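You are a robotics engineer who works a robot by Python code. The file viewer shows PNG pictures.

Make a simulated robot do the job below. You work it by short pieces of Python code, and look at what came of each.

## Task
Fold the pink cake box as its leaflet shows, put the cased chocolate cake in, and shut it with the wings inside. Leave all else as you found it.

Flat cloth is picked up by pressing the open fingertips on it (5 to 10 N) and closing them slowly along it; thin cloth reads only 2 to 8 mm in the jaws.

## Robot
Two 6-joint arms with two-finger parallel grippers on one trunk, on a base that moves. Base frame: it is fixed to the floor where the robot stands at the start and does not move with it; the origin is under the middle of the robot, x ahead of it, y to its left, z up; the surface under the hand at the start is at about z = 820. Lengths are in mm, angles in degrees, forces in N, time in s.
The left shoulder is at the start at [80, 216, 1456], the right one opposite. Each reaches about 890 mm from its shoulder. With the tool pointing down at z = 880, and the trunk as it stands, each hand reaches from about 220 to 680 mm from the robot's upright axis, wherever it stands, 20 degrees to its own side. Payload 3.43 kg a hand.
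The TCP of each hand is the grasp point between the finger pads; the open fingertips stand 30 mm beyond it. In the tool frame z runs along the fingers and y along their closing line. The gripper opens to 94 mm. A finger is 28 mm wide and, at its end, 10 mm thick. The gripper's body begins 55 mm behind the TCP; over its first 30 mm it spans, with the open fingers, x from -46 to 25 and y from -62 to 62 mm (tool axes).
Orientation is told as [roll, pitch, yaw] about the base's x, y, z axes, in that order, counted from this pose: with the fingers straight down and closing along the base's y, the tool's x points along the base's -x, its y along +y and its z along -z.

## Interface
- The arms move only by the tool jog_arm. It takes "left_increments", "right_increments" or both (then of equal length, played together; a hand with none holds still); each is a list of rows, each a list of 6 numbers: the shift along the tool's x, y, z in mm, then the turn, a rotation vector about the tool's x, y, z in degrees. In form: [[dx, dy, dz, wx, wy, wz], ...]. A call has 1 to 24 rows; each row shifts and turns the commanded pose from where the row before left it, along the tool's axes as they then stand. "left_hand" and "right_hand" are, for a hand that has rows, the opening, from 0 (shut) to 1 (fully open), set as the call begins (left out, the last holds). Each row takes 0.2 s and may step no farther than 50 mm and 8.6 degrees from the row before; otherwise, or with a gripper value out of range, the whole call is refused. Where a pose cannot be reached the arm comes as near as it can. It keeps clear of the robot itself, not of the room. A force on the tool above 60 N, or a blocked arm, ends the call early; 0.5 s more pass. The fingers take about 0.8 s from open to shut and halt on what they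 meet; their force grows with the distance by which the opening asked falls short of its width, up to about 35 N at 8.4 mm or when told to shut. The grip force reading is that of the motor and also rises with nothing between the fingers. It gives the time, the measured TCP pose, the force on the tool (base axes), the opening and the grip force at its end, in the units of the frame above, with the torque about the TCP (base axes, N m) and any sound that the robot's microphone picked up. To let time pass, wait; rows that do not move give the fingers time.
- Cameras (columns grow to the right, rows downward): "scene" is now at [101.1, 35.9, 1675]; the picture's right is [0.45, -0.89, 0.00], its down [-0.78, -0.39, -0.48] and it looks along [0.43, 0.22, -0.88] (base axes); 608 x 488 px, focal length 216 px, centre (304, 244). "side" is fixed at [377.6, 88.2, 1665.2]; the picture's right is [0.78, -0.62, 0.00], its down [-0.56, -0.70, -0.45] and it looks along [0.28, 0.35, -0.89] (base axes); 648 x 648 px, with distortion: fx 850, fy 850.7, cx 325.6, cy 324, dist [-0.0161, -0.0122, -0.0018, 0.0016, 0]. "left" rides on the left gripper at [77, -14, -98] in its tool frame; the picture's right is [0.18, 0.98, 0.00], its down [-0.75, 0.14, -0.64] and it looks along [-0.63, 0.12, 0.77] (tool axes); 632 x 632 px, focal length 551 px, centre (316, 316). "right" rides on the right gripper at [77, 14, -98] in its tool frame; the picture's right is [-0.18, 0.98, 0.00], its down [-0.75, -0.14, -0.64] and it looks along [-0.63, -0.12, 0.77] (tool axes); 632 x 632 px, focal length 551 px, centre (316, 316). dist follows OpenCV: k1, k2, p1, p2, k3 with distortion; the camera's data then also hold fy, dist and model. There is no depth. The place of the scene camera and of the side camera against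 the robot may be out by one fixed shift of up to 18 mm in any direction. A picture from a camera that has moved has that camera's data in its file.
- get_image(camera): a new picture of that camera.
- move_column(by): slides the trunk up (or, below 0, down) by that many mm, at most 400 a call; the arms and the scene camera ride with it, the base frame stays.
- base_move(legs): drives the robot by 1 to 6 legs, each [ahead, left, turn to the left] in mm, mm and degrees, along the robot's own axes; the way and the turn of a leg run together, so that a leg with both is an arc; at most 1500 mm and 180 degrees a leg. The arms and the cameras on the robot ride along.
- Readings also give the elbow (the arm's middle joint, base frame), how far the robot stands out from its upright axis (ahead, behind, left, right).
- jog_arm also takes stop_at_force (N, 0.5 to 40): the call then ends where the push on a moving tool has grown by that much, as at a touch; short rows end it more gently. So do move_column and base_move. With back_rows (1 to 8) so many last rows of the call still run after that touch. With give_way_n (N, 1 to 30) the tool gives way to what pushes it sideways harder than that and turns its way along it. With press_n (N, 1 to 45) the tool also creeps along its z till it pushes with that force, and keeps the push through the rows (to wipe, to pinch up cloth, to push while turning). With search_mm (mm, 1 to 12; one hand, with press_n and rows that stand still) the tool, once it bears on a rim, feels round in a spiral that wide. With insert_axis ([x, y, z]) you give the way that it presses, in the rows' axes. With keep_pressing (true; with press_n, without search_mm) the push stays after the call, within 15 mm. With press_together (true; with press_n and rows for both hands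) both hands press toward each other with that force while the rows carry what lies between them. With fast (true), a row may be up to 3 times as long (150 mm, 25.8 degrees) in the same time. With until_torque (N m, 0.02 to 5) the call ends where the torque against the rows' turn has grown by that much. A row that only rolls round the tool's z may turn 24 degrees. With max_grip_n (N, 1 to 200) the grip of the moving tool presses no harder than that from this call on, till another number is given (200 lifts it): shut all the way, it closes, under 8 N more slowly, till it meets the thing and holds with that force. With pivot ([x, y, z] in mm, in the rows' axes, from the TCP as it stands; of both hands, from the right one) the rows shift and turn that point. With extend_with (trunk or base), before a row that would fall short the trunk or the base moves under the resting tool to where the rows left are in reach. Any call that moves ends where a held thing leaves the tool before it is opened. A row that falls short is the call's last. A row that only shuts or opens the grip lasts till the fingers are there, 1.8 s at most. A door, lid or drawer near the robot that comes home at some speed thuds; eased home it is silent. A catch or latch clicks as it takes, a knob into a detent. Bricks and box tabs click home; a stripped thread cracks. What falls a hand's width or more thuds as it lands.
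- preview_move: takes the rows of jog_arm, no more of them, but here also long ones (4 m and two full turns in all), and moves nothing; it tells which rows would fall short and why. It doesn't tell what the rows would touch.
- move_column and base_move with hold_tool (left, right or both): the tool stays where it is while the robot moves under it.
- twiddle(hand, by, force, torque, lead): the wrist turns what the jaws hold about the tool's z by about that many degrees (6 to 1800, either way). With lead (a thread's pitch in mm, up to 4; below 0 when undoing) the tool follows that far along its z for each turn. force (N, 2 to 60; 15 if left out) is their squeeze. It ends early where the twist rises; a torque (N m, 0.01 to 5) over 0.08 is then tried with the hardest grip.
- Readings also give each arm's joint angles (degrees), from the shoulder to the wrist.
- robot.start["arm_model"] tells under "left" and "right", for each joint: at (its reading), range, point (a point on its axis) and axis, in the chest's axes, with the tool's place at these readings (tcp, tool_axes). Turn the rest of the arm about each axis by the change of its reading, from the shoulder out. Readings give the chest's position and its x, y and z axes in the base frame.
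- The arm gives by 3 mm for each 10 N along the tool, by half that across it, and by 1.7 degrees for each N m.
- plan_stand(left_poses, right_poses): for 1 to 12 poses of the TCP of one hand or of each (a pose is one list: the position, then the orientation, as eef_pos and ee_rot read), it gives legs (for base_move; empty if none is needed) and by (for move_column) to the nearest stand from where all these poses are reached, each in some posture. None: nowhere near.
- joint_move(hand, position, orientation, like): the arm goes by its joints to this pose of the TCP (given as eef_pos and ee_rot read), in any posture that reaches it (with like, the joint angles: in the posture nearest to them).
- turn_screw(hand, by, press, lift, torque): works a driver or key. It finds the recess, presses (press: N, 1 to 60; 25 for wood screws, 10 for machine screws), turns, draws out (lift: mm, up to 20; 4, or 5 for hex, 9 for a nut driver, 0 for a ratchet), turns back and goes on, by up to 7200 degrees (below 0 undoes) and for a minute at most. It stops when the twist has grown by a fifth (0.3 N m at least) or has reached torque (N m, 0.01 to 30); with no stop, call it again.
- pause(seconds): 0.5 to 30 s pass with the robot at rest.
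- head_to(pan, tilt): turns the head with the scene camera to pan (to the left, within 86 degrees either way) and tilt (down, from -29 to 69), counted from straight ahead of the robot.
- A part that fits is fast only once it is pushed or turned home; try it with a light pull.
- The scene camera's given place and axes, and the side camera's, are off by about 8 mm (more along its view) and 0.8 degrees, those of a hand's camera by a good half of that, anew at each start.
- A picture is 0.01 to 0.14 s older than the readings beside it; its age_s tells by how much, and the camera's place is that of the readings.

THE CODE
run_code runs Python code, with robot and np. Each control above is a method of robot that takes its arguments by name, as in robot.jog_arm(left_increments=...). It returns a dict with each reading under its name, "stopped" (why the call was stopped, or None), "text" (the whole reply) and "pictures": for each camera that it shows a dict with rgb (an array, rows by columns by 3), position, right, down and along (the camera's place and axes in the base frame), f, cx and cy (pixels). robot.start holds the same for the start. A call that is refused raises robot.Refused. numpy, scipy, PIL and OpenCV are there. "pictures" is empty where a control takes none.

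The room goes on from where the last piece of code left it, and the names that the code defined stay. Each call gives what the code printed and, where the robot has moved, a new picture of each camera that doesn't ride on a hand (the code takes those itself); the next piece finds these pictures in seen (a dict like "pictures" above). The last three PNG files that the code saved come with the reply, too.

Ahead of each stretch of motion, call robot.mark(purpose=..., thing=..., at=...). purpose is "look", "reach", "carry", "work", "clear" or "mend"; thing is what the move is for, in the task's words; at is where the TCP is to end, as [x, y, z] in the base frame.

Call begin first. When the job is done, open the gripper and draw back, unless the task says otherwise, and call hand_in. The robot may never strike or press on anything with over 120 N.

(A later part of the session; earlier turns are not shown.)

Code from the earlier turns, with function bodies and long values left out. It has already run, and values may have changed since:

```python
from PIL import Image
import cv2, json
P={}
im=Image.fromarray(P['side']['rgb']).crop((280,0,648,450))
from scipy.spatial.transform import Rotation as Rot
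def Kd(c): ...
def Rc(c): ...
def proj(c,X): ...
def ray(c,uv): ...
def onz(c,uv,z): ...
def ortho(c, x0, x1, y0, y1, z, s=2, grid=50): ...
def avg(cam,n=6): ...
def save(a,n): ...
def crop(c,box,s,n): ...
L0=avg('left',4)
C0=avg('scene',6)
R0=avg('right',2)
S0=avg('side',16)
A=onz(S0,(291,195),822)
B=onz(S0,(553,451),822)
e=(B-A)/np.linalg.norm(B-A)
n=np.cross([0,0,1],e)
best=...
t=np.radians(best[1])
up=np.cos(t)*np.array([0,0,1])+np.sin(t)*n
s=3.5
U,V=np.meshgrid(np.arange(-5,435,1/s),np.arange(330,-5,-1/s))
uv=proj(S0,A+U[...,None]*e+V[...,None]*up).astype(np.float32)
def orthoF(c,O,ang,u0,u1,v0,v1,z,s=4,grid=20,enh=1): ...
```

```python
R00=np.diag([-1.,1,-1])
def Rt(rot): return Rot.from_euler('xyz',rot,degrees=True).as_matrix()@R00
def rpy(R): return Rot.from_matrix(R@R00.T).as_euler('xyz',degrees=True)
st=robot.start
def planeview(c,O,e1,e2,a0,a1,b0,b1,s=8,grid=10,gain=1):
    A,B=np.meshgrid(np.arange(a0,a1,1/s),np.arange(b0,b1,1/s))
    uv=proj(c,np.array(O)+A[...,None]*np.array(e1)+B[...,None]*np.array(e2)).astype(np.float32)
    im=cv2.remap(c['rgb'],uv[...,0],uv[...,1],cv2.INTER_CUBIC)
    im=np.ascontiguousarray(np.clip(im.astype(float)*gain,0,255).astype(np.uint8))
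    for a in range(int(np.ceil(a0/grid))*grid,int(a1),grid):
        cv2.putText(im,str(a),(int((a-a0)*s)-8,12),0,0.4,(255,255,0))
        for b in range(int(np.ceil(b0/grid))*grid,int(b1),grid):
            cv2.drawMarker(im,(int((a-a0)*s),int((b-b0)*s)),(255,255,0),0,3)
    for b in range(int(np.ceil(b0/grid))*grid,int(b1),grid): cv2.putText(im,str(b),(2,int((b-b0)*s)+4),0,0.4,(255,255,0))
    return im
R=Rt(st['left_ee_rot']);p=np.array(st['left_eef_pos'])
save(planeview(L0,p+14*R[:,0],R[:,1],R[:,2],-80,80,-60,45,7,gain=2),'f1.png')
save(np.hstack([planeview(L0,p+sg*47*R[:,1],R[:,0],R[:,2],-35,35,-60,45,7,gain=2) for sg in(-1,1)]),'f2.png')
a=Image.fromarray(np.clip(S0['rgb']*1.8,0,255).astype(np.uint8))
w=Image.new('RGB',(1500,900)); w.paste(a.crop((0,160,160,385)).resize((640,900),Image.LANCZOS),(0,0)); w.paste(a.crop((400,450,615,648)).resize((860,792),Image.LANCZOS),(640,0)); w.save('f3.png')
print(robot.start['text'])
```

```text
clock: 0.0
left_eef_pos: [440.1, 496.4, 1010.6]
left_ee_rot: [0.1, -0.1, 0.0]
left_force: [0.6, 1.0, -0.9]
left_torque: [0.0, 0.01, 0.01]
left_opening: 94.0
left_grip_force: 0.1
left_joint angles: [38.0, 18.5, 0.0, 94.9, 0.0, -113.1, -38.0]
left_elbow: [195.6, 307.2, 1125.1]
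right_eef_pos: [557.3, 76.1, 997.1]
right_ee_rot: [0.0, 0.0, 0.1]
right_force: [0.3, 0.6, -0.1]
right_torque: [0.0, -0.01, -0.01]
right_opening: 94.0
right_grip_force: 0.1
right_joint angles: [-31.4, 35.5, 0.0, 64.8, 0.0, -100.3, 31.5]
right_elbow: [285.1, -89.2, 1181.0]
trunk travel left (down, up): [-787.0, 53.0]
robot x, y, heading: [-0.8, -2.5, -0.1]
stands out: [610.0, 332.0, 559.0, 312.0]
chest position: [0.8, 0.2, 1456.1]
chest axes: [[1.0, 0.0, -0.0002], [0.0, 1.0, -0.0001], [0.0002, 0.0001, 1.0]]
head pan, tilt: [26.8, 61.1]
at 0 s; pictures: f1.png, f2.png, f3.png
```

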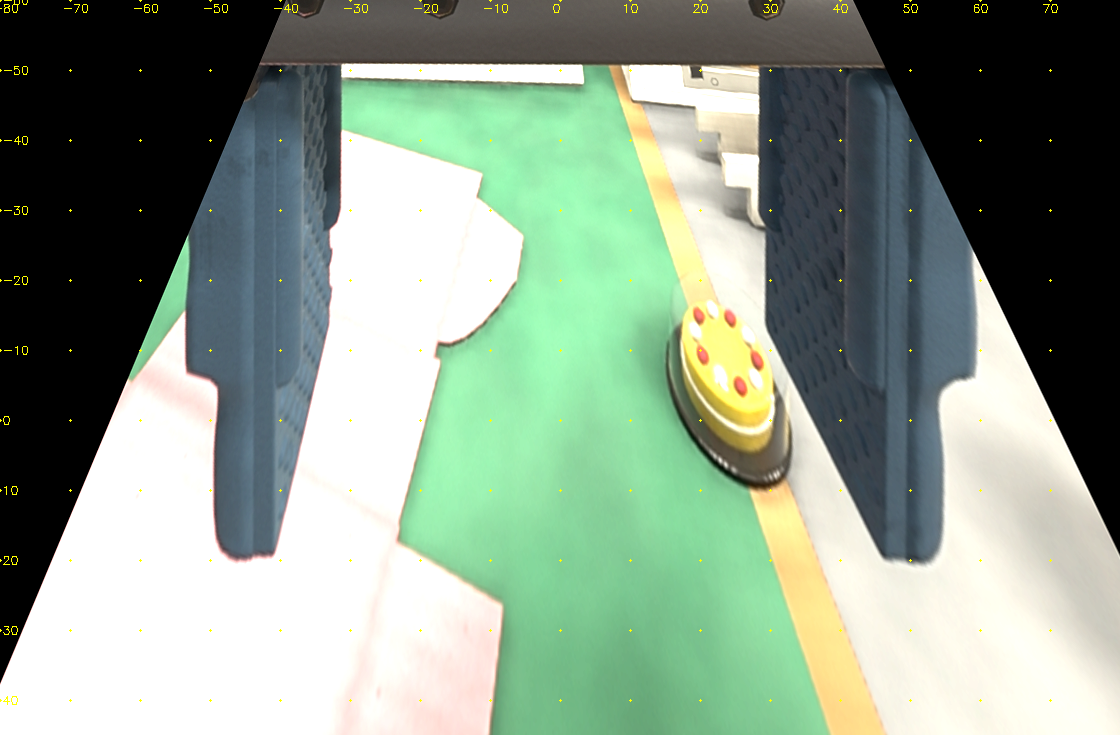

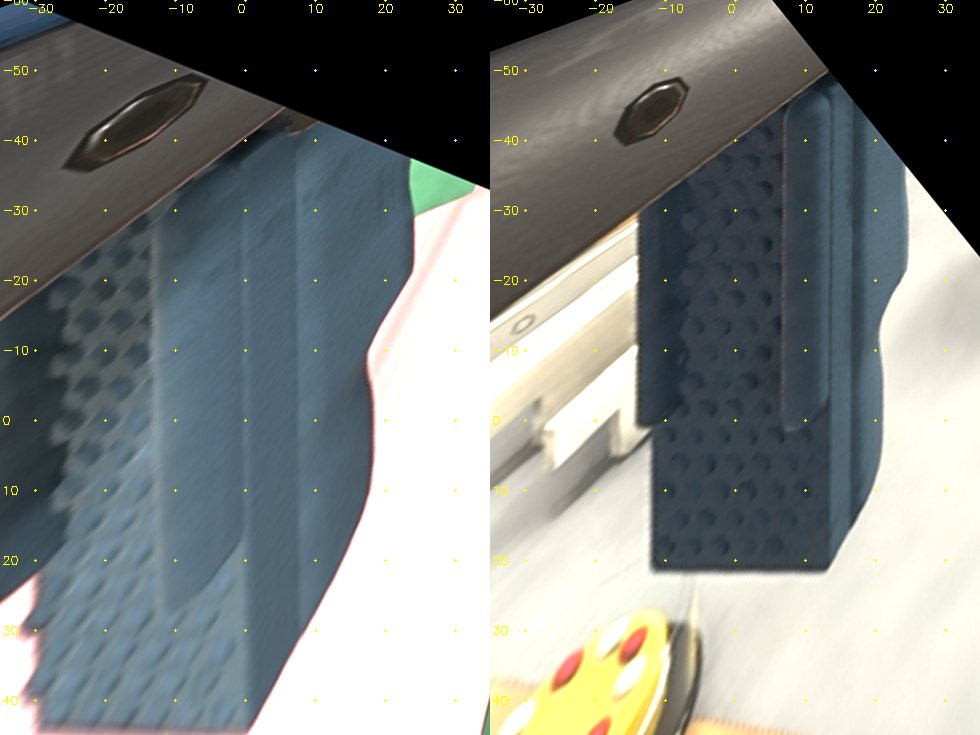

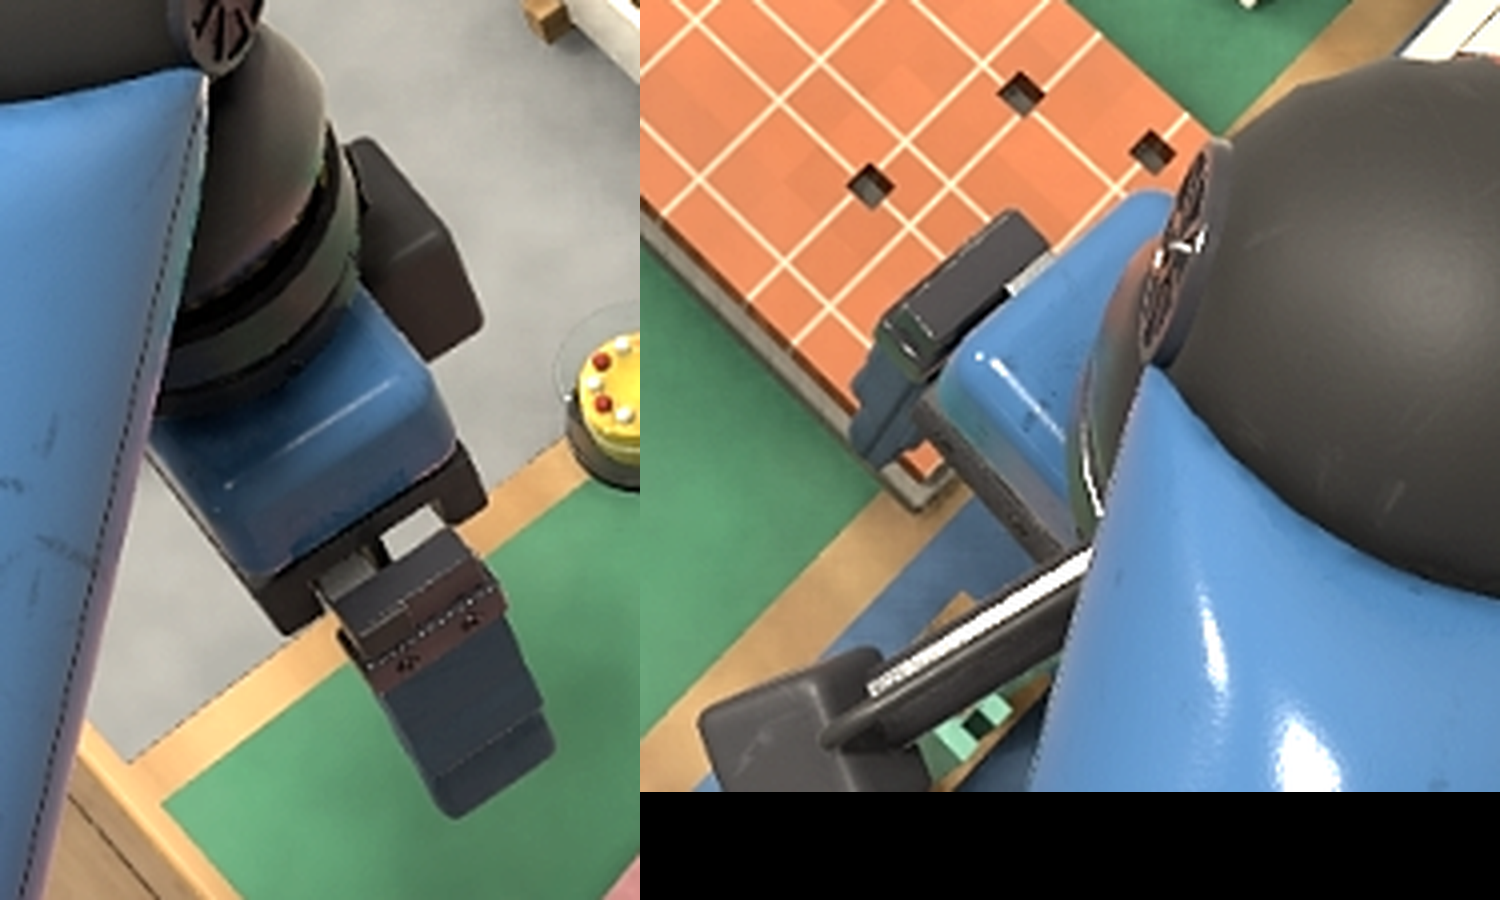

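```python
from scipy.optimize import least_squares
AM=robot.start['arm_model']; JI=[0,1,3,4,5,6]
def fk(h,q,all=False):
    m=AM[h];R=np.eye(3);t=np.zeros(3);pts=[]
    for j,i in enumerate(JI):
        ax=np.array(m['axis'][i]);ax=ax/np.linalg.norm(ax);pt=np.array(m['point'][i])
        pts.append(R@pt+t)
        Rj=Rot.from_rotvec(ax*np.radians(q[j]-m['at'][i])).as_matrix()
        t=t+R@(pt-Rj@pt);R=R@Rj
    o=(R@np.array(m['tcp'])+t,R@np.array(m['tool_axes']).T)
    return o+(pts,) if all else o
def Rz(a): return Rot.from_euler('z',a,degrees=True).as_matrix()
def Rx(a): return Rot.from_euler('x',a,degrees=True).as_matrix()
def Ry(a): return Rot.from_euler('y',a,degrees=True).as_matrix()
def ik(h,p,R,stand,q0=None):
    x,y,hd,zc=stand
    pc=Rz(-hd)@(np.array(p)-[x,y,zc]);Rr=Rz(-hd)@R
    m=AM[h];rg=np.array(m['range'])[JI]
    if q0 is None:q0=np.array([0,30,60,0,-90,0.])
    def f(q):
        a,b=fk(h,q);return np.r_[a-pc,200*Rot.from_matrix(b@Rr.T).as_rotvec()]
    s=least_squares(f,q0,bounds=(rg[:,0],rg[:,1]));return s.x.round(0),round(np.linalg.norm(s.fun),1)
BX=dict(O=np.array([495,378,820.]),a=17.5)
def W(u,v,z): return BX['O']+Rz(BX['a'])@np.array([u,v,z],float)
def Bx(p): return Rz(-BX['a'])@(np.array(p)-BX['O'])
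def ori(yaw=0,lv=0,lu=0):
    # lv: body leans to +v ; lu: body leans to +u (box frame)
    return Rz(BX['a'])@Ry(lu)@Rx(-lv)@Rz(yaw)@R00
tests=[('left',(0,105,0),0,0,0),('left',(0,40,0),0,35,0),('right',(0,-105,0),0,0,0),('right',(0,-40,0),0,-35,0),
('left',(140,100,0),0,0,0),('right',(140,-100,0),0,0,0),('left',(-45,30,20),-90,0,0),('right',(-45,-30,20),90,0,0),('right',(-45,-30,20),-90,0,0),('right',(-130,0,-10),0,0,-45),('right',(-130,0,-10),90,0,-45),('left',(-130,0,-10),-90,0,-45),('left',(25,0,0),0,0,30),('right',(25,0,0),0,0,30),('left',(185,0,0),-90,0,0),('left',(90,0,90),-90,0,20),('right',(-23,-150,0),0,0,0),('left',(-90,70,20),0,0,0),('right',(-90,-70,20),0,0,0)]
for stand in [(0,0,0,1456),(0,230,0,1456),(0,230,17,1456),(0,330,0,1456)]:
    print(stand)
    for h,t,yw,lv,lu in tests:
        R=ori(yw,lv,lu);print('  ',h,t,yw,lv,lu,*ik(h,W(*t)-30*R[:,2],R,stand))
crop(C0,(100,130,608,420),3,'c.png')
```

```text
(0, 0, 0, 1456)
   left (0, 105, 0) 0 0 0 [ 34.  19.  65.  -0. -84. -17.] 0.0
   left (0, 40, 0) 0 35 0 [ 42.  28.  42.  31. -87. -31.] 0.0
   right (0, -105, 0) 0 0 0 [-48.  51.  12.   0. -51.  30.] 72.9
   right (0, -40, 0) 0 -35 0 [-44.  48.  12.  40. -40.   4.] 74.1
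   left (140, 100, 0) 0 0 0 [ 30.  49.  12.  -0. -57. -13.] 28.8
   right (140, -100, 0) 0 0 0 [-43.  54.  12.   0. -42.  26.] 162.5
   left (-45, 30, 20) -90 0 0 [ 26.   8.  84.   0. -92. -99.] 0.0
   right (-45, -30, 20) 90 0 0 [-55.  53.  12.   0. -54. -52.] 67.5
   right (-45, -30, 20) -90 0 0 [-55.  53.  12.   0. -54. 128.] 67.6
   right (-130, 0, -10) 0 0 -45 [-74.  41.  12. -59. -40.  98.] 21.2
   right (-130, 0, -10) 90 0 -45 [-74.  41.  12. -59. -40.   8.] 21.1
   left (-130, 0, -10) -90 0 -45 [  29.  -28.   98.   18.  -27. -114.] 0.0
   left (25, 0, 0) 0 0 30 [ 20.  47.  12.  -1. -83.  -3.] 32.6
   right (25, 0, 0) 0 0 30 [-50.  54.  12.  14. -58.  30.] 190.9
   left (185, 0, 0) -90 0 0 [ 20.  50.  12.   0. -54. -93.] 49.3
   left (90, 0, 90) -90 0 20 [ 20.  56.  12.  -1. -87. -93.] 8.9
   right (-23, -150, 0) 0 0 0 [-45.  50.  12.   0. -55.  28.] 44.8
   left (-90, 70, 20) 0 0 0 [ 33.   2.  91.  -0. -93. -16.] 0.0
   right (-90, -70, 20) 0 0 0 [-55.  51.  12.   0. -59.  37.] 27.4
(0, 230, 0, 1456)
   left (0, 105, 0) 0 0 0 [  5.   5.  84.   0. -89.  13.] 0.0
   left (0, 40, 0) 0 35 0 [ 15.   5.  76.  35. -81.  -3.] 0.0
   right (0, -105, 0) 0 0 0 [-31.  31.  46.  -0. -77.  13.] 0.0
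   right (0, -40, 0) 0 -35 0 [-23.  34.  32.  38. -67. -10.] 0.0
   left (140, 100, 0) 0 0 0 [  8.  32.  43.   0. -76.  10.] 0.0
   right (140, -100, 0) 0 0 0 [-28.  51.  12.   0. -52.  11.] 66.8
   left (-45, 30, 20) -90 0 0 [ -8.   2.  91.   0. -93. -64.] 0.0
   right (-45, -30, 20) 90 0 0 [-40.  25.  59.   0. -84. -67.] 0.0
   right (-45, -30, 20) -90 0 0 [-40.  25.  59.   0. -84. 113.] 0.0
   right (-130, 0, -10) 0 0 -45 [-64.  -5.  80. -42. -50.  68.] 0.0
   right (-130, 0, -10) 90 0 -45 [-64.  -5.  80. -42. -50. -22.] 0.0
   left (-130, 0, -10) -90 0 -45 [-50. -20.  93. -47. -62.  -4.] 0.0
   left (25, 0, 0) 0 0 30 [ -3.  46.  12.  10. -84.  17.] 12.1
   right (25, 0, 0) 0 0 30 [-37.  51.  12.   9. -74.  17.] 89.5
   left (185, 0, 0) -90 0 0 [ -1.  49.  12.   0. -57. -71.] 24.0
   left (90, 0, 90) -90 0 20 [  -2.   42.   41.    7. -101.  -71.] 0.0
   right (-23, -150, 0) 0 0 0 [-26.  24.  58.  -0. -81.   8.] 0.0
   left (-90, 70, 20) 0 0 0 [ -5.  -7. 101.   0. -94.  23.] 0.0
   right (-90, -70, 20) 0 0 0 [-38.  14.  75.  -0. -90.  20.] 0.0
(0, 230, 17, 1456)
   left (0, 105, 0) 0 0 0 [-15.  16.  69.   0. -85.  15.] 0.0
   left (0, 40, 0) 0 35 0 [ -6.  16.  61.  36. -76.  -2.] 0.0
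   right (0, -105, 0) 0 0 0 [-14.  16.  69.  -0. -85.  13.] 0.0
   right (0, -40, 0) 0 -35 0 [ -5.  17.  61.  36. -77.  -4.] 0.0
   left (140, 100, 0) 0 0 0 [-12.  49.  12.   0. -58.  12.] 21.4
   right (140, -100, 0) 0 0 0 [-11.  49.  12.  -0. -58.  11.] 22.1
   left (-45, 30, 20) -90 0 0 [-26.  13.  77.   0. -90. -64.] 0.0
   right (-45, -30, 20) 90 0 0 [-25.  13.  78.  -0. -90. -66.] 0.0
   right (-45, -30, 20) -90 0 0 [-25.  13.  78.  -0. -90. 114.] 0.0
   right (-130, 0, -10) 0 0 -45 [-56. -13.  88. -45. -55.  76.] 0.0
   right (-130, 0, -10) 90 0 -45 [-56. -13.  88. -45. -55. -14.] 0.0
   left (-130, 0, -10) -90 0 -45 [-58. -11.  86. -46. -57. -12.] 0.0
   left (25, 0, 0) 0 0 30 [-21.  49.  12.  10. -79.  18.] 50.3
   right (25, 0, 0) 0 0 30 [-20.  49.  12.  10. -80.  17.] 49.5
   left (185, 0, 0) -90 0 0 [-19.  51.  12.   0. -52. -70.] 68.0
   left (90, 0, 90) -90 0 20 [-20.  57.  12.   7. -83. -71.] 27.1
   right (-23, -150, 0) 0 0 0 [ -9.  11.  76.  -0. -87.   8.] 0.0
   left (-90, 70, 20) 0 0 0 [-23.   3.  89.   0. -93.  24.] 0.0
   right (-90, -70, 20) 0 0 0 [-22.   3.  90.  -0. -93.  22.] 0.0
(0, 330, 0, 1456)
   left (0, 105, 0) 0 0 0 [-10.   6.  83.   0. -89.  27.] 0.0
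   left (0, 40, 0) 0 35 0 [ -0.   3.  79.  35. -73.  10.] 0.0
   right (0, -105, 0) 0 0 0 [-20.  21.  62.  -0. -83.   3.] 0.0
   right (0, -40, 0) 0 -35 0 [-12.  25.  48.  36. -79. -15.] 0.0
   left (140, 100, 0) 0 0 0 [ -3.  31.  45.   0. -76.  21.] 0.0
   right (140, -100, 0) 0 0 0 [-20.  50.  12.  -0. -55.   2.] 39.6
   left (-45, 30, 20) -90 0 0 [-23.   6.  86.   0. -92. -50.] 0.0
   right (-45, -30, 20) 90 0 0 [-30.  14.  76.  -0. -90. -77.] 0.0
   right (-45, -30, 20) -90 0 0 [-30.  14.  76.  -0. -90. 103.] 0.0
   right (-130, 0, -10) 0 0 -45 [-53. -18.  92. -38. -41.  57.] 0.0
   right (-130, 0, -10) 90 0 -45 [-53. -18.  92. -38. -41. -33.] 0.0
   left (-130, 0, -10) -90 0 -45 [-63.  -7.  83. -47. -73.   4.] 0.0
   left (25, 0, 0) 0 0 30 [-13.  46.  12.  15. -82.  26.] 19.6
   right (25, 0, 0) 0 0 30 [-29.  49.  12.   6. -80.  10.] 57.1
   left (185, 0, 0) -90 0 0 [-11.  50.  12.   0. -57. -62.] 30.7
   left (90, 0, 90) -90 0 20 [-11.  46.  33.  10. -96. -62.] 0.0
   right (-23, -150, 0) 0 0 0 [-15.  17.  68.  -0. -85.  -3.] 0.0
   left (-90, 70, 20) 0 0 0 [-22.  -4.  97.   0. -94.  40.] 0.0
   right (-90, -70, 20) 0 0 0 [-26.   5.  87.  -0. -92.   8.] 0.0
at 0 s; pictures: c.png
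```

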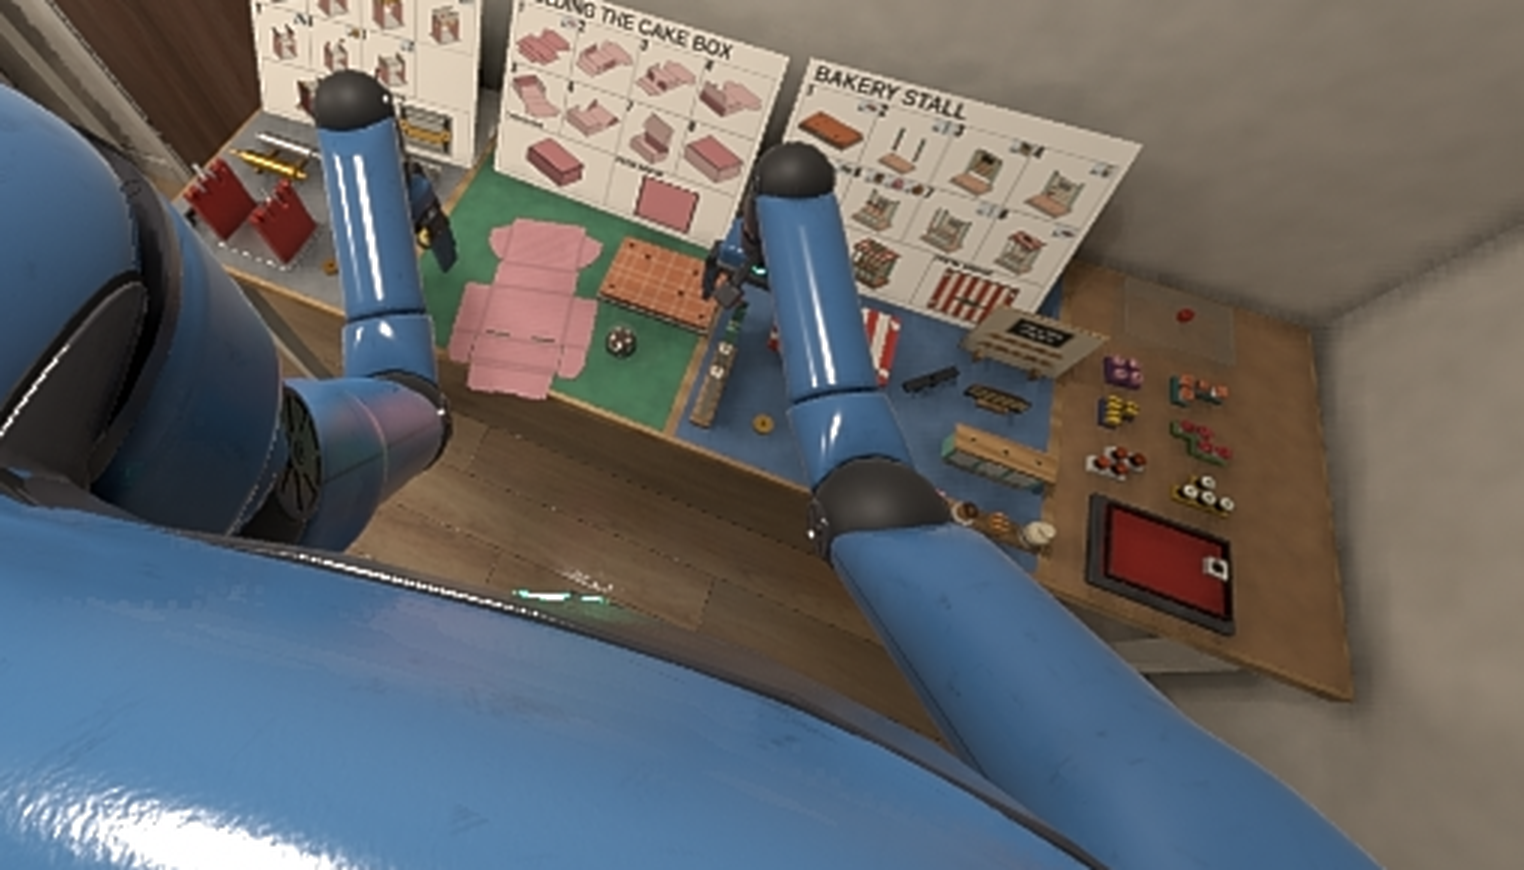

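```python
def tri(obs):
    A=np.zeros((3,3));b=np.zeros(3)
    for c,uv in obs:
        v=ray(c,uv);M=np.eye(3)-np.outer(v,v);A+=M;b+=M@c['position']
    X=np.linalg.solve(A,b);return X.round(1),[np.round(proj(c,X)-uv,1) for c,uv in obs]
print('post',tri([(R0,(343,245)),(S0,(480,626))]), tri([(R0,(343,245)),(C0,(346,234))]),tri([(R0,(316,127)),(C0,(344,241))]))
print('leg',onz(C0,(187,229),760),onz(C0,(208,254),300),onz(C0,(208,254),0))
print('red',onz(C0,(178,208),820),onz(C0,(196,217),820))
for stand in [(70,270,12,1456),(80,290,8,1456)]:
    print(stand)
    for h,t,yw,lv,lu in tests:
        R=ori(yw,lv,lu);print('  ',h,t,yw,lv,lu,*ik(h,W(*t)-30*R[:,2],R,stand))
save(ortho(C0,-300,1000,-400,1400,0,0.7,100),'c.png')
save(ortho(C0,200,900,-100,1100,820,1.2,100),'c2.png')
```

```text
post (array([ 508.4,   85. , 1051. ]), [array([-39.3,   2. ]), array([-3.3, -4.9])]) (array([543.8,  85.4, 995.6]), [array([-0.1, -1.8]), array([ 0. , -0.1])]) (array([527.4,  82.6, 970.6]), [array([ 0.1, -0.1]), array([ 0., -0.])])
leg [363.622824   828.27360825 760.        ] [399.44985846 949.39217764 300.        ] [ 4.64544373e+02  1.14869956e+03 -2.27373675e-13]
red [422.53349522 901.43517584 820.        ] [419.79617455 784.66375609 820.        ]
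(70, 270, 12, 1456)
   left (0, 105, 0) 0 0 0 [-15.   1.  89.   0. -90.  21.] 0.0
   left (0, 40, 0) 0 35 0 [ -4.  -1.  83.  35. -78.   3.] 0.0
   right (0, -105, 0) 0 0 0 [-19.   6.  83.  -0. -89.  14.] 0.0
   right (0, -40, 0) 0 -35 0 [ -9.   6.  75.  35. -81.  -2.] 0.0
   left (140, 100, 0) 0 0 0 [-10.  25.  55.   0. -80.  15.] 0.0
   right (140, -100, 0) 0 0 0 [-16.  34.  41.  -0. -75.  11.] 0.0
   left (-45, 30, 20) -90 0 0 [-29.  -0.  93.   0. -93. -55.] 0.0
   right (-45, -30, 20) 90 0 0 [-32.   3.  90.  -0. -93. -63.] 0.0
   right (-45, -30, 20) -90 0 0 [-32.   3.  90.  -0. -93. 117.] 0.0
   right (-130, 0, -10) 0 0 -45 [-73. -19.  92. -47. -63.  86.] 0.0
   right (-130, 0, -10) 90 0 -45 [-73. -19.  92. -47. -63.  -4.] 0.0
   left (-130, 0, -10) -90 0 -45 [-74. -15.  90. -47. -72.   4.] 0.0
   left (25, 0, 0) 0 0 30 [-20.  45.  12.  13. -85.  22.] 1.9
   right (25, 0, 0) 0 0 30 [-26.  46.  12.  10. -84.  18.] 15.5
   left (185, 0, 0) -90 0 0 [-18.  49.  12.   0. -59. -66.] 11.2
   left (90, 0, 90) -90 0 20 [ -19.   36.   51.    8. -105.  -65.] 0.0
   right (-23, -150, 0) 0 0 0 [-13.   1.  89.  -0. -90.   8.] 0.0
   left (-90, 70, 20) 0 0 0 [-28. -10. 103.   0. -93.  33.] 0.0
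   right (-90, -70, 20) 0 0 0 [-29.  -6. 100.  -0. -94.  24.] 0.0
(80, 290, 8, 1456)
   left (0, 105, 0) 0 0 0 [-14.  -3.  93.   0. -90.  24.] 0.0
   left (0, 40, 0) 0 35 0 [ -2.  -5.  87.  35. -77.   5.] 0.0
   right (0, -105, 0) 0 0 0 [-21.   5.  83.  -0. -89.  12.] 0.0
   right (0, -40, 0) 0 -35 0 [-11.   5.  75.  35. -82.  -4.] 0.0
   left (140, 100, 0) 0 0 0 [ -8.  20.  64.   0. -83.  17.] 0.0
   right (140, -100, 0) 0 0 0 [-19.  33.  42.  -0. -75.   9.] 0.0
   left (-45, 30, 20) -90 0 0 [-29.  -3.  97.   0. -94. -51.] 0.0
   right (-45, -30, 20) 90 0 0 [-34.   2.  91.  -0. -93. -65.] 0.0
   right (-45, -30, 20) -90 0 0 [-34.   2.  91.  -0. -93. 115.] 0.0
   right (-130, 0, -10) 0 0 -45 [-75. -20.  93. -47. -61.  85.] 0.0
   right (-130, 0, -10) 90 0 -45 [-75. -20.  93. -47. -61.  -5.] 0.0
   left (-130, 0, -10) -90 0 -45 [-78. -15.  89. -46. -77.   9.] 0.0
   left (25, 0, 0) 0 0 30 [-19.  33.  36.  14. -96.  26.] 0.0
   right (25, 0, 0) 0 0 30 [-29.  46.  12.  10. -84.  17.] 13.1
   left (185, 0, 0) -90 0 0 [-16.  42.  26.   0. -67. -64.] 0.0
   left (90, 0, 90) -90 0 20 [ -17.   31.   60.    9. -109.  -62.] 0.0
   right (-23, -150, 0) 0 0 0 [-15.   1.  89.  -0. -90.   6.] 0.0
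   left (-90, 70, 20) 0 0 0 [-28. -13. 106.   0. -93.  38.] 0.0
   right (-90, -70, 20) 0 0 0 [-31.  -7. 101.  -0. -94.  22.] 0.0
at 0 s; pictures: c.png, c2.png
```

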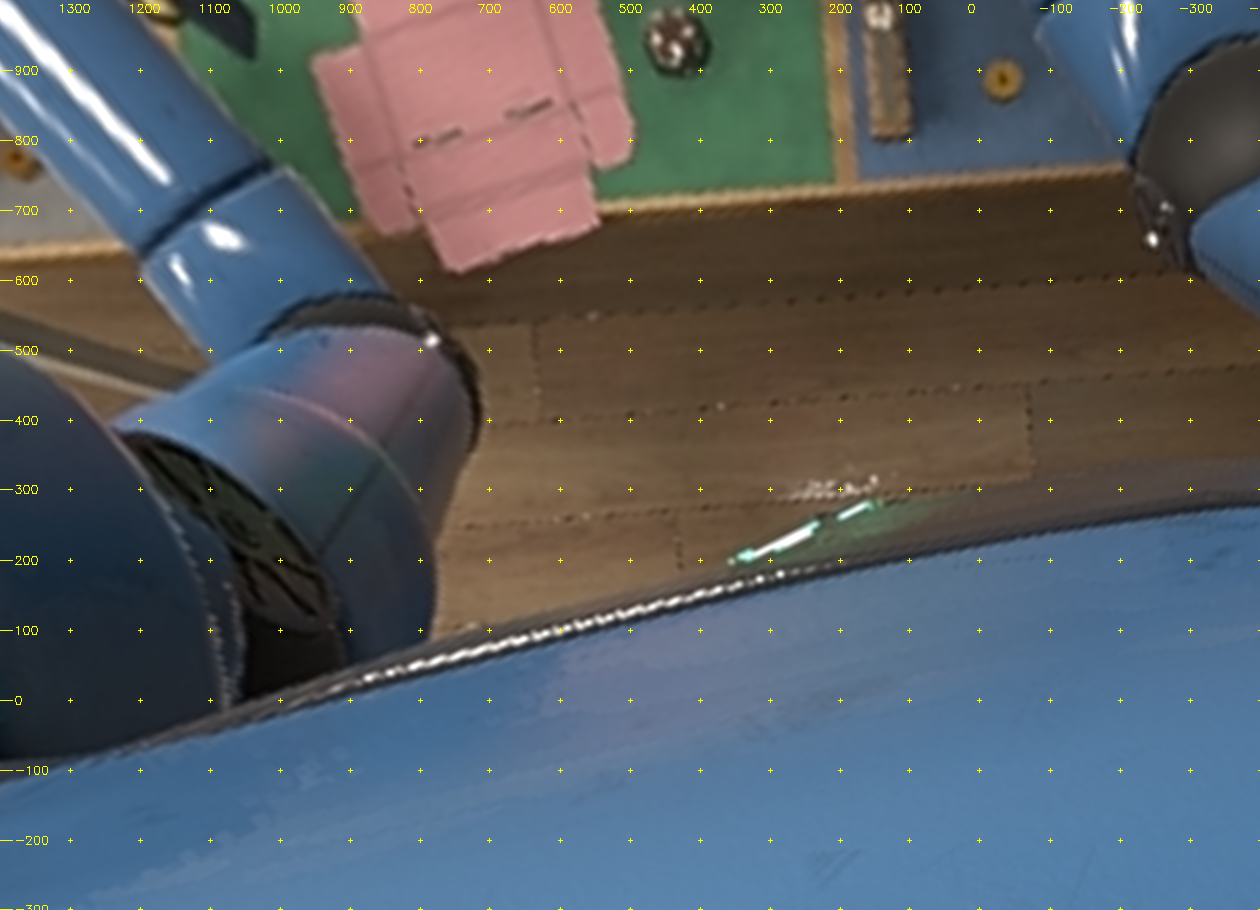

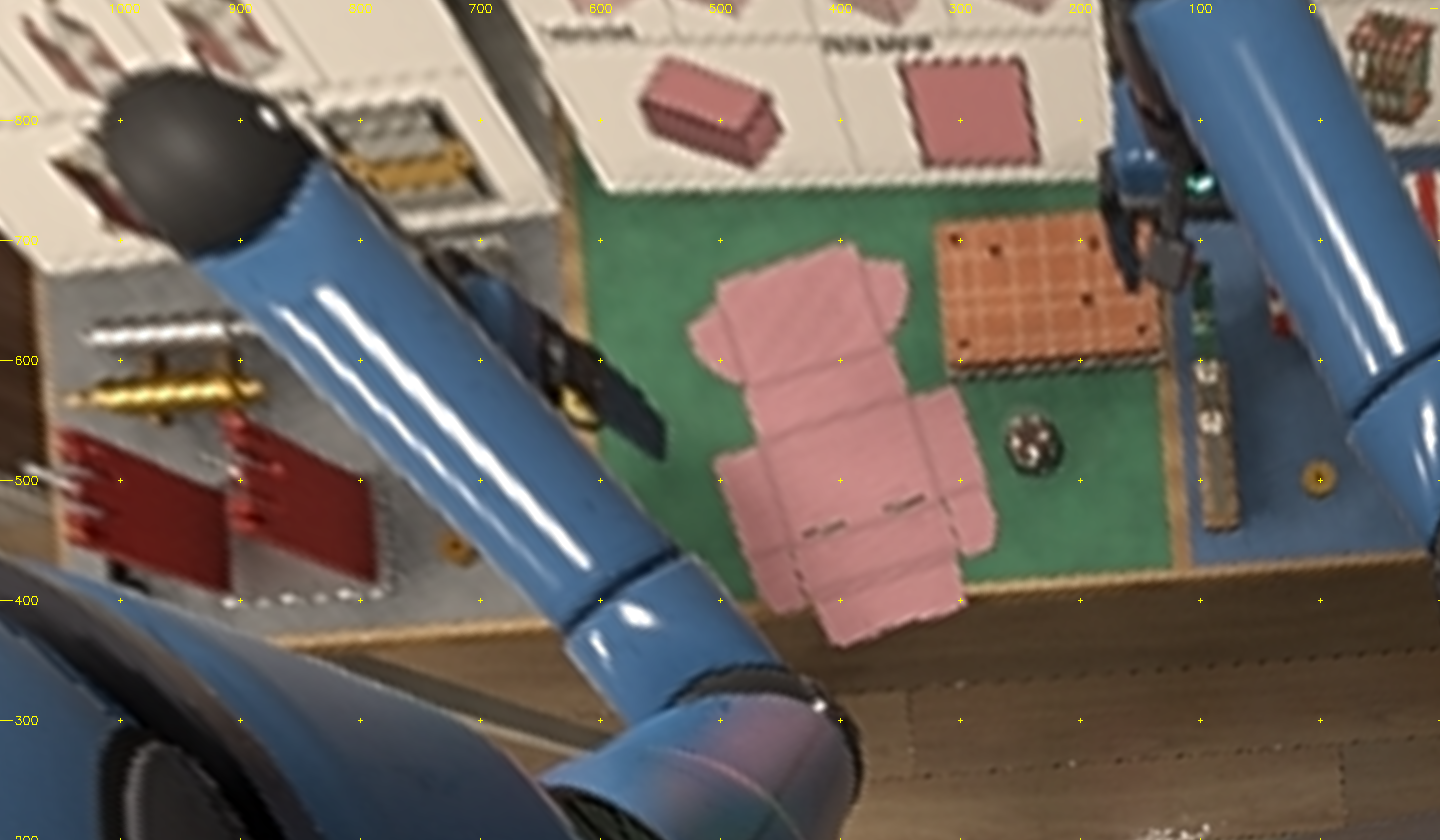

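```python
from scipy.spatial.transform import Slerp
last=robot.start
def pose(h): return np.array(last[h+'_eef_pos'],float),Rt(last[h+'_ee_rot'])
def rows_from(p,R,path):
    o=[]
    for q,Q in path:
        o.append([float(x) for x in np.r_[R.T@(q-p),Rot.from_matrix(R.T@Q).as_rotvec(degrees=True)]]);p,R=q,Q
    return o
def seg(a,b,n):
    rv=Rot.from_matrix(a[1].T@b[1]).as_rotvec()
    return [(a[0]+(b[0]-a[0])*t,a[1]@Rot.from_rotvec(rv*t).as_matrix()) for t in np.arange(1,n+1)/n]
def nrows(a,b,mm=35,dg=7):
    return max(1,int(np.ceil(max(np.linalg.norm(b[0]-a[0])/mm,np.degrees(Rot.from_matrix(a[1].T@b[1]).magnitude())/dg))))
def show(r):
    global last; last=r
    print('t',r['clock'],'stopped',r['stopped'])
    known=('clock','left_','right_','trunk travel','robot x','stands out','chest','head pan')
    for l in r['text'].split('\n'):
        if not l.startswith(known): print('  >>',l)
    for h in('left','right'):
        p,R=pose(h)
        print('  ',h,'tip',Bx(p+30*R[:,2]).round(1),'rot',r[h+'_ee_rot'],'F',(Rz(-BX['a'])@np.array(r[h+'_force'])).round(1),'T',r[h+'_torque'],'open',r[h+'_opening'],r[h+'_grip_force'])
    return r
def TP(u,v,z,yaw=0,lv=0,lu=0,off=(0,0,30)):
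    R=ori(yaw,lv,lu);return (W(u,v,z)-R@np.array(off,float),R)
def go(left=None,right=None,start={},prev=False,**k):
    a={}
    if left is not None:a['left_increments']=rows_from(*start.get('left',pose('left')),left)
    if right is not None:a['right_increments']=rows_from(*start.get('right',pose('right')),right)
    if prev: print(robot.preview_move(**a)['text']);return
    return show(robot.jog_arm(**a,**k))
Lt=TP(-25,105,80)
Rg=(np.array([450,-110,1005.]),Rz(7)@R00)
print(Lt[0],ik('left',*Lt,(62,281,10,1456)),ik('right',*Rg,(0,0,0,1456)))
r0=pose('right');up_=(r0[0]+[-6,-8,22],r0[1])
pr=seg(r0,up_,1)+seg(up_,Rg,6);pl=seg(pose('left'),Lt,7)
go(pl,pr,prev=True)
robot.mark(purpose='reach',thing='pink cake box',at=Lt[0].tolist())
go(pl,pr)
print(last['text'])
```

```text
[439.58296728 470.62263484 930.        ] (array([ -16.,   -2.,  107.,    0., -104.,   24.]), np.float64(0.0)) (array([ -16.,    7.,  109.,   -0., -115.,    9.]), np.float64(4.7))
right hand would fall short: row 7 (row 7: joint 5 at its end (1 is at the shoulder); short by 34.0 mm and 1.0 degrees; the last pose is in reach with the trunk moved by 50.0 mm; with extend_with the robot looks for a place from which the rows are in reach)
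t 2.0 stopped None
  >> right hand out of reach, approached as far as the arm can: row 7 (row 7: joint 5 at its end (1 is at the shoulder); short by 36.0 mm and 1.0 degrees)
  >> left joints allow a turn about the tool's z of: [150.0, -190.0]
  >> right joints allow a turn about the tool's z of: [150.0, -180.0]
   left tip [-24.3 105.6  78. ] rot [0.0, 0.0, 17.4] F [-0.5  0.5 -0.3] T [0.01, 0.0, 0.03] open 94.0 0.1
   right tip [-162.8 -428.3  155.5] rot [0.0, -0.5, 5.3] F [-0.6  0.3 -0.3] T [0.0, -0.01, -0.02] open 94.0 0.0
clock: 2.0
left_eef_pos: [440.1, 471.4, 928.0]
left_ee_rot: [0.0, 0.0, 17.4]
left_force: [-0.6, 0.3, -0.3]
left_torque: [0.01, 0.0, 0.03]
left_opening: 94.0
left_grip_force: 0.1
left_joint angles: [35.4, 13.6, 0.0, 86.8, -0.1, -100.3, -17.9]
left_elbow: [178.8, 286.6, 1112.9]
right_eef_pos: [468.3, -79.4, 1005.5]
right_ee_rot: [0.0, -0.5, 5.3]
right_force: [-0.7, 0.1, -0.3]
right_torque: [0.0, -0.01, -0.02]
right_opening: 94.0
right_grip_force: 0.0
right_joint angles: [-19.3, 11.3, 0.0, 104.3, -0.1, -115.0, 13.8]
right_elbow: [181.9, -178.0, 1106.7]
right hand out of reach, approached as far as the arm can: row 7 (row 7: joint 5 at its end (1 is at the shoulder); short by 36.0 mm and 1.0 degrees)
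left joints allow a turn about the tool's z of: [150.0, -190.0]
right joints allow a turn about the tool's z of: [150.0, -180.0]
trunk travel left (down, up): [-787.0, 53.0]
robot x, y, heading: [-0.8, -2.5, -0.1]
stands out: [518.0, 332.0, 535.0, 304.0]
chest position: [1.3, 0.9, 1455.6]
chest axes: [[1.0, 0.0001, -0.0007], [-0.0001, 1.0, -0.0006], [0.0007, 0.0006, 1.0]]
head pan, tilt: [26.8, 61.1]
at 2 s; pictures: scene, side
```

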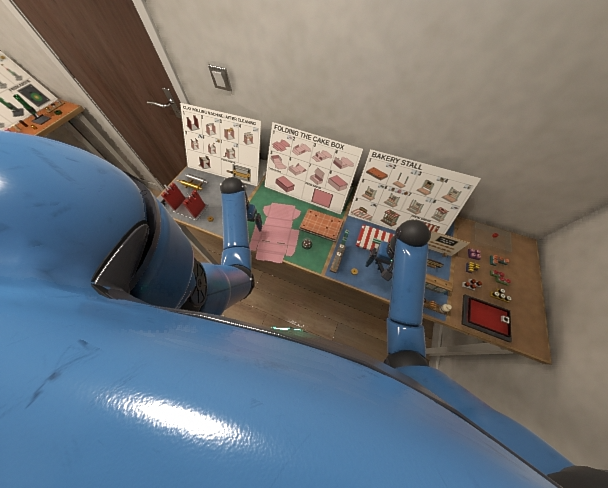

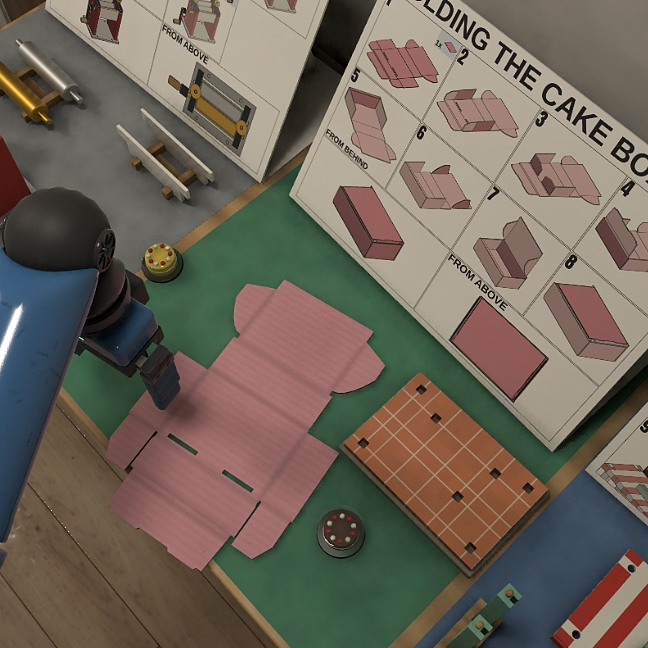

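```python
print('post',tri([(R0,(343,245)),(seen['side'],(510,592))]), tri([(R0,(316,127)),(seen['side'],(479,624))]))
def snap(h,n=3):
    c=avg(h,n); c['tcp']=pose(h); c['open']=last[h+'_opening']; c['hand']=h; return c
for c,h in((L0,'left'),(R0,'right')):
    c['tcp']=(np.array(st[h+'_eef_pos']),Rt(st[h+'_ee_rot']));c['open']=94;c['hand']=h
L1=snap('left'); S1=avg('side',6)
robot.mark(purpose='reach',thing='pink cake box',at=[537,284,1005])
show(robot.base_move(legs=[[88,272,10]],hold_tool='left'));print(last['text'])
L2=snap('left');R2=snap('right')
save(np.hstack([L2['rgb'],R2['rgb']]),'h.png')
```

```text
post (array([561.7,  83.9, 968.4]), [array([ 1., -0.]), array([0.2, 0.3])]) (array([523.7,  82.6, 979.6]), [array([-3.2, -0.6]), array([-0.3, -0.9])])
t 13.6 stopped None
   left tip [-25.5 108.4  79.1] rot [0.0, -0.2, 18.0] F [ 0.1 -0.3 -0.2] T [0.0, 0.02, 0.0] open 94.0 0.1
   right tip [  13.4 -103.7  155.8] rot [0.0, -0.5, 15.7] F [-0.3  0.5 -1. ] T [-0.02, 0.02, -0.02] open 94.0 0.1
clock: 13.6
left_eef_pos: [438.0, 473.7, 929.1]
left_ee_rot: [0.0, -0.2, 18.0]
left_force: [0.2, -0.3, -0.2]
left_torque: [0.0, 0.02, 0.0]
left_opening: 94.0
left_grip_force: 0.1
left_joint angles: [-15.9, -3.0, 0.0, 107.2, -0.2, -104.1, 23.4]
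left_elbow: [119.1, 500.7, 1091.8]
right_eef_pos: [538.7, 283.1, 1005.8]
right_ee_rot: [0.0, -0.5, 15.7]
right_force: [-0.4, 0.4, -1.0]
right_torque: [-0.02, 0.02, -0.02]
right_opening: 94.0
right_grip_force: 0.1
right_joint angles: [-19.3, 11.2, 0.0, 104.3, -0.1, -115.0, 13.9]
right_elbow: [272.2, 131.9, 1106.5]
trunk travel left (down, up): [-787.0, 53.0]
robot x, y, heading: [64.9, 274.8, 10.1]
stands out: [517.0, 405.0, 370.0, 367.0]
chest position: [64.1, 277.9, 1454.6]
chest axes: [[0.9839, 0.1785, -0.0003], [-0.1785, 0.9839, -0.0007], [0.0002, 0.0008, 1.0]]
head pan, tilt: [26.8, 61.1]
at 14 s; pictures: scene, side, h.png
```

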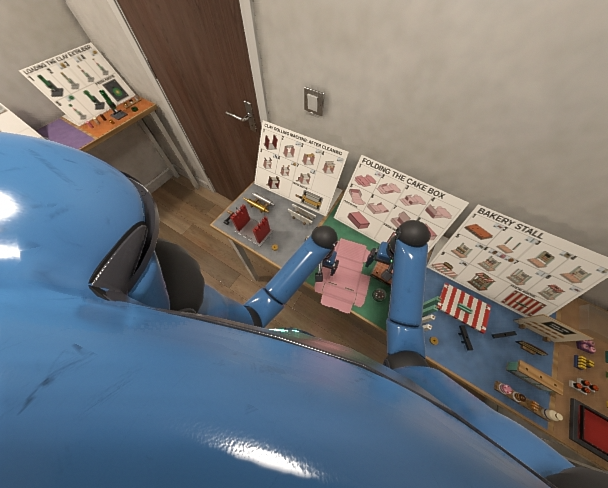

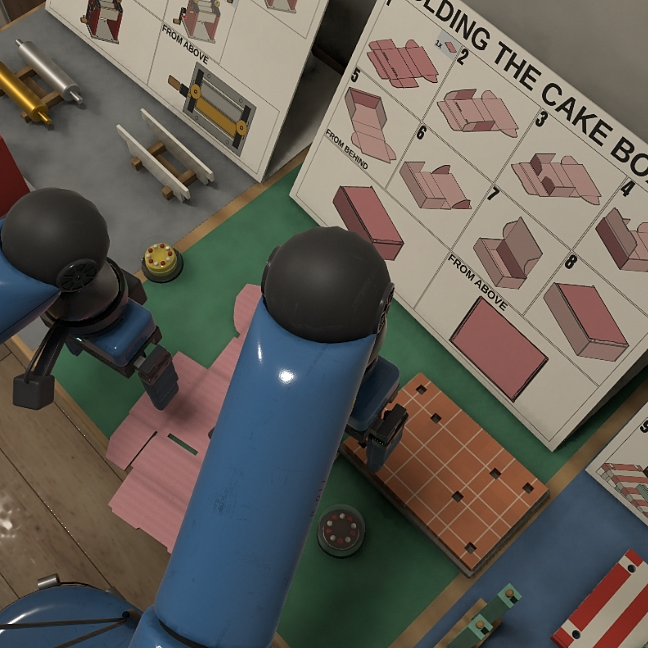

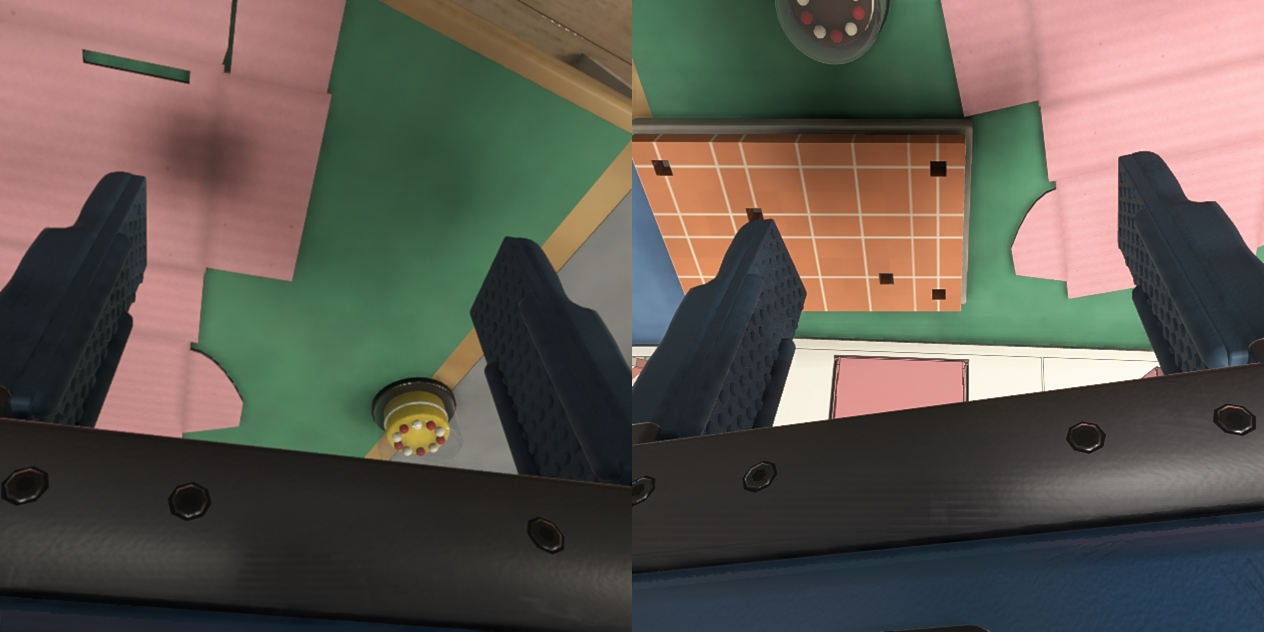

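```python
def tiles(lst,n,r=14,s=10,cols=5,gain=1.5):
    T=[]
    for c,(u,v) in lst:
        u=int(round(u));v=int(round(v))
        im=np.array(Image.fromarray(c['rgb']).crop((u-r,v-r,u+r+1,v+r+1)).resize(((2*r+1)*s,)*2,Image.BICUBIC))
        im=np.clip(im*float(gain),0,255).astype(np.uint8)
        for a in range(-10,11,5):
            for b in range(-10,11,5): cv2.drawMarker(im,(int((r+.5+a)*s),int((r+.5+b)*s)),(255,255,0),0,9 if a==b==0 else 2)
        cv2.putText(im,f'{u},{v}',(3,14),0,0.5,(255,255,255));T.append(im)
    while len(T)%cols:T.append(T[0]*0)
    save(np.vstack([np.hstack(T[i:i+cols]) for i in range(0,len(T),cols)]),n)
tiles([(L2,(146,177)),(L2,(146,265)),(L2,(505,236)),(L2,(470,312)),(R2,(140,219)),(R2,(174,293)),(R2,(487,156)),(R2,(486,247))],'t.png',cols=4)
```

```text
at 14 s; pictures: t.png
```

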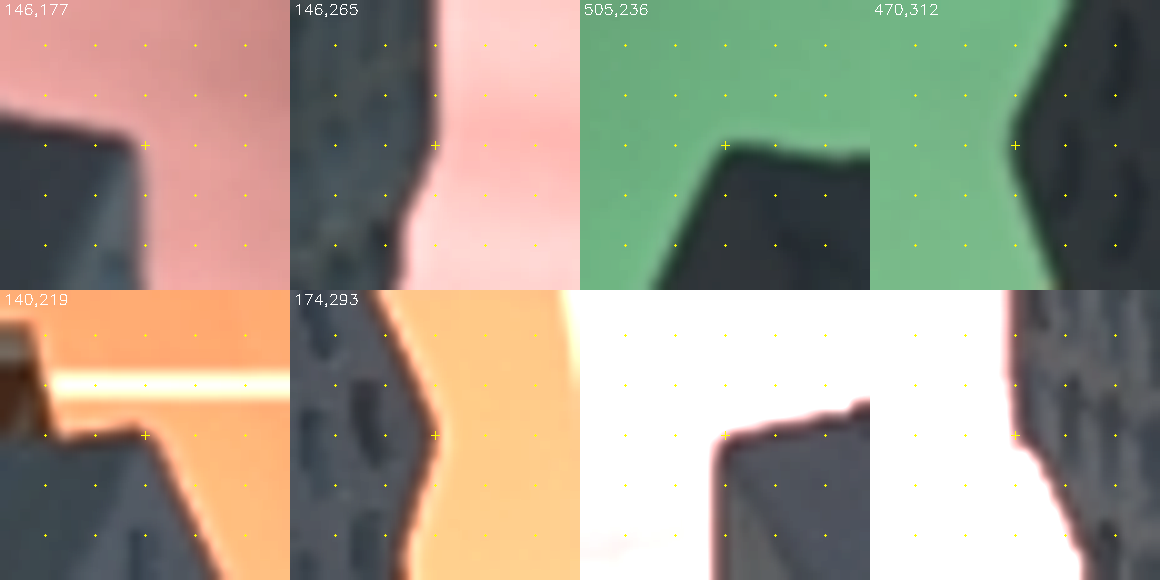

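```python
from scipy.ndimage import map_coordinates
def mk(r,d,a):
    R=np.array([r,d,a],float);u,s,vt=np.linalg.svd(R);return u@vt
NOM={}
for h,cs in(('left',[L0,L1,L2]),('right',[R0,R2])):
    pp=np.mean([c['tcp'][1].T@(c['position']-c['tcp'][0]) for c in cs],0)
    RR=mk(*np.mean([Rc(c)@c['tcp'][1] for c in cs],0));NOM[h]=(pp,RR);print(h,[ (c['tcp'][1].T@(c['position']-c['tcp'][0])).round(1) for c in cs])
CAL={'left':np.zeros(6),'right':np.zeros(6)}
def hcam(h,tcp,cal):
    pp,RR=NOM[h];Rr=RR@Rot.from_rotvec(cal[3:],degrees=True).as_matrix()@tcp[1].T
    return dict(position=tcp[0]+tcp[1]@(pp+cal[:3]),right=Rr[0],down=Rr[1],along=Rr[2],f=551.3,cx=315.5,cy=315.5)
def fix(c):
    d=hcam(c['hand'],c['tcp'],CAL[c['hand']]);d['rgb']=c['rgb'];return d
FP={'left':[((1,-1),(145.3,176)),((-1,-1),(146.3,265)),((1,1),(504.8,235.6)),((-1,1),(469,311.5))],
    'right':[((1,-1),(140,218)),((-1,-1),(174.8,293)),((1,1),(486,156.3)),((-1,1),(485.5,247))]}
OB=[(L0,0,[((43,105),(288.5,186)),((43,65),(221,195)),((-43,105),(264,20)),((153,92),(293.5,332)),((181,60),(255,364)),((-41.5,54),(158.5,38.5)),((-41.5,17),(83,47.5))]),
    (L2,1,[((43,105),(293,281)),((43,65),(206.5,268)),((-43,105),(331.5,94.5)),((153,92),(240,426)),((-41.5,54),(190,70.5)),((-41.5,17),(82.5,49.5))]),
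    (R2,1,[((43,-105),(333,116)),((43,-65),(408,100.5)),((153,-92),(382,274)),((181,-60),(436.5,298.5)),((90,-65),(416.5,183))])]
def res(x):
    cal={'left':x[:6],'right':x[6:12]};o=[]
    for h in cal:
        o+=list(cal[h][:3]/3)+list(cal[h][3:]/0.3)
        c=hcam(h,(np.zeros(3),np.eye(3)),cal[h])
        for (a,b),uv in FP[h]: o+=list((proj(c,[a*x[19],b*x[20],x[21]])-uv)/0.6)
    o+=[(x[19]-14)/1,(x[20]-47)/.7,(x[21]-30)/1,(x[18]-821.5)/3]
    for c,k,pts in OB:
        cc=hcam(c['hand'],c['tcp'],cal[c['hand']]);b=x[12+3*k:15+3*k]
        for (u,v),uv in pts:o+=list((proj(cc,np.array([b[0],b[1],x[18]])+Rz(b[2])@[u,v,0])-uv)/1.5)
    return np.array(o)
x0=np.r_[np.zeros(12),495,378,17.5,495,378,17.5,821.5,14,47,30]
s=least_squares(res,x0);print(s.x.round(2));print(s.fun.round(1))
```

```text
left [array([ 76.3, -13.1, -97.2]), array([ 76. , -13.9, -97. ]), array([ 77.3, -16.5, -97.7])]
right [array([ 77.3,  15.5, -99. ]), array([ 78.6,  13.6, -98.1])]
[ 3.7100e+00 -1.8200e+00  1.6200e+00 -1.3000e-01 -1.1000e-01 -2.8000e-01
  3.2700e+00  6.5000e-01 -4.0000e+00 -1.0000e-01  6.3000e-01 -1.0000e-01
  4.9470e+02  3.7863e+02  1.6810e+01  4.9514e+02  3.8275e+02  1.7010e+01
  8.1847e+02  1.3500e+01  4.6640e+01  2.9940e+01]
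[ 1.2 -0.6  0.5 -0.4 -0.4 -0.9 -0.2 -0.1  0.7  0.9  0.1 -1.6 -0.5  1.2
  1.1  0.2 -1.3 -0.3  2.1 -0.3 -0.1 -0.7 -0.6  0.8  0.7  2.  -0.3 -2.7
 -0.5 -0.5 -0.1 -1.   0.5  0.8 -0.4 -0.4 -0.7  0.4 -0.   0.3  0.4  0.3
 -0.1 -0.7  0.5 -0.3 -0.5 -0.  -0.7 -0.7  0.4  0.2 -0.9 -0.2  0.6 -0.1
  0.5 -0.8 -0.2  0.7  0.1  0.4  1.3  1.1 -0.3  1.  -0.  -0.8]
at 14 s; pictures: none, as the robot has not moved
```

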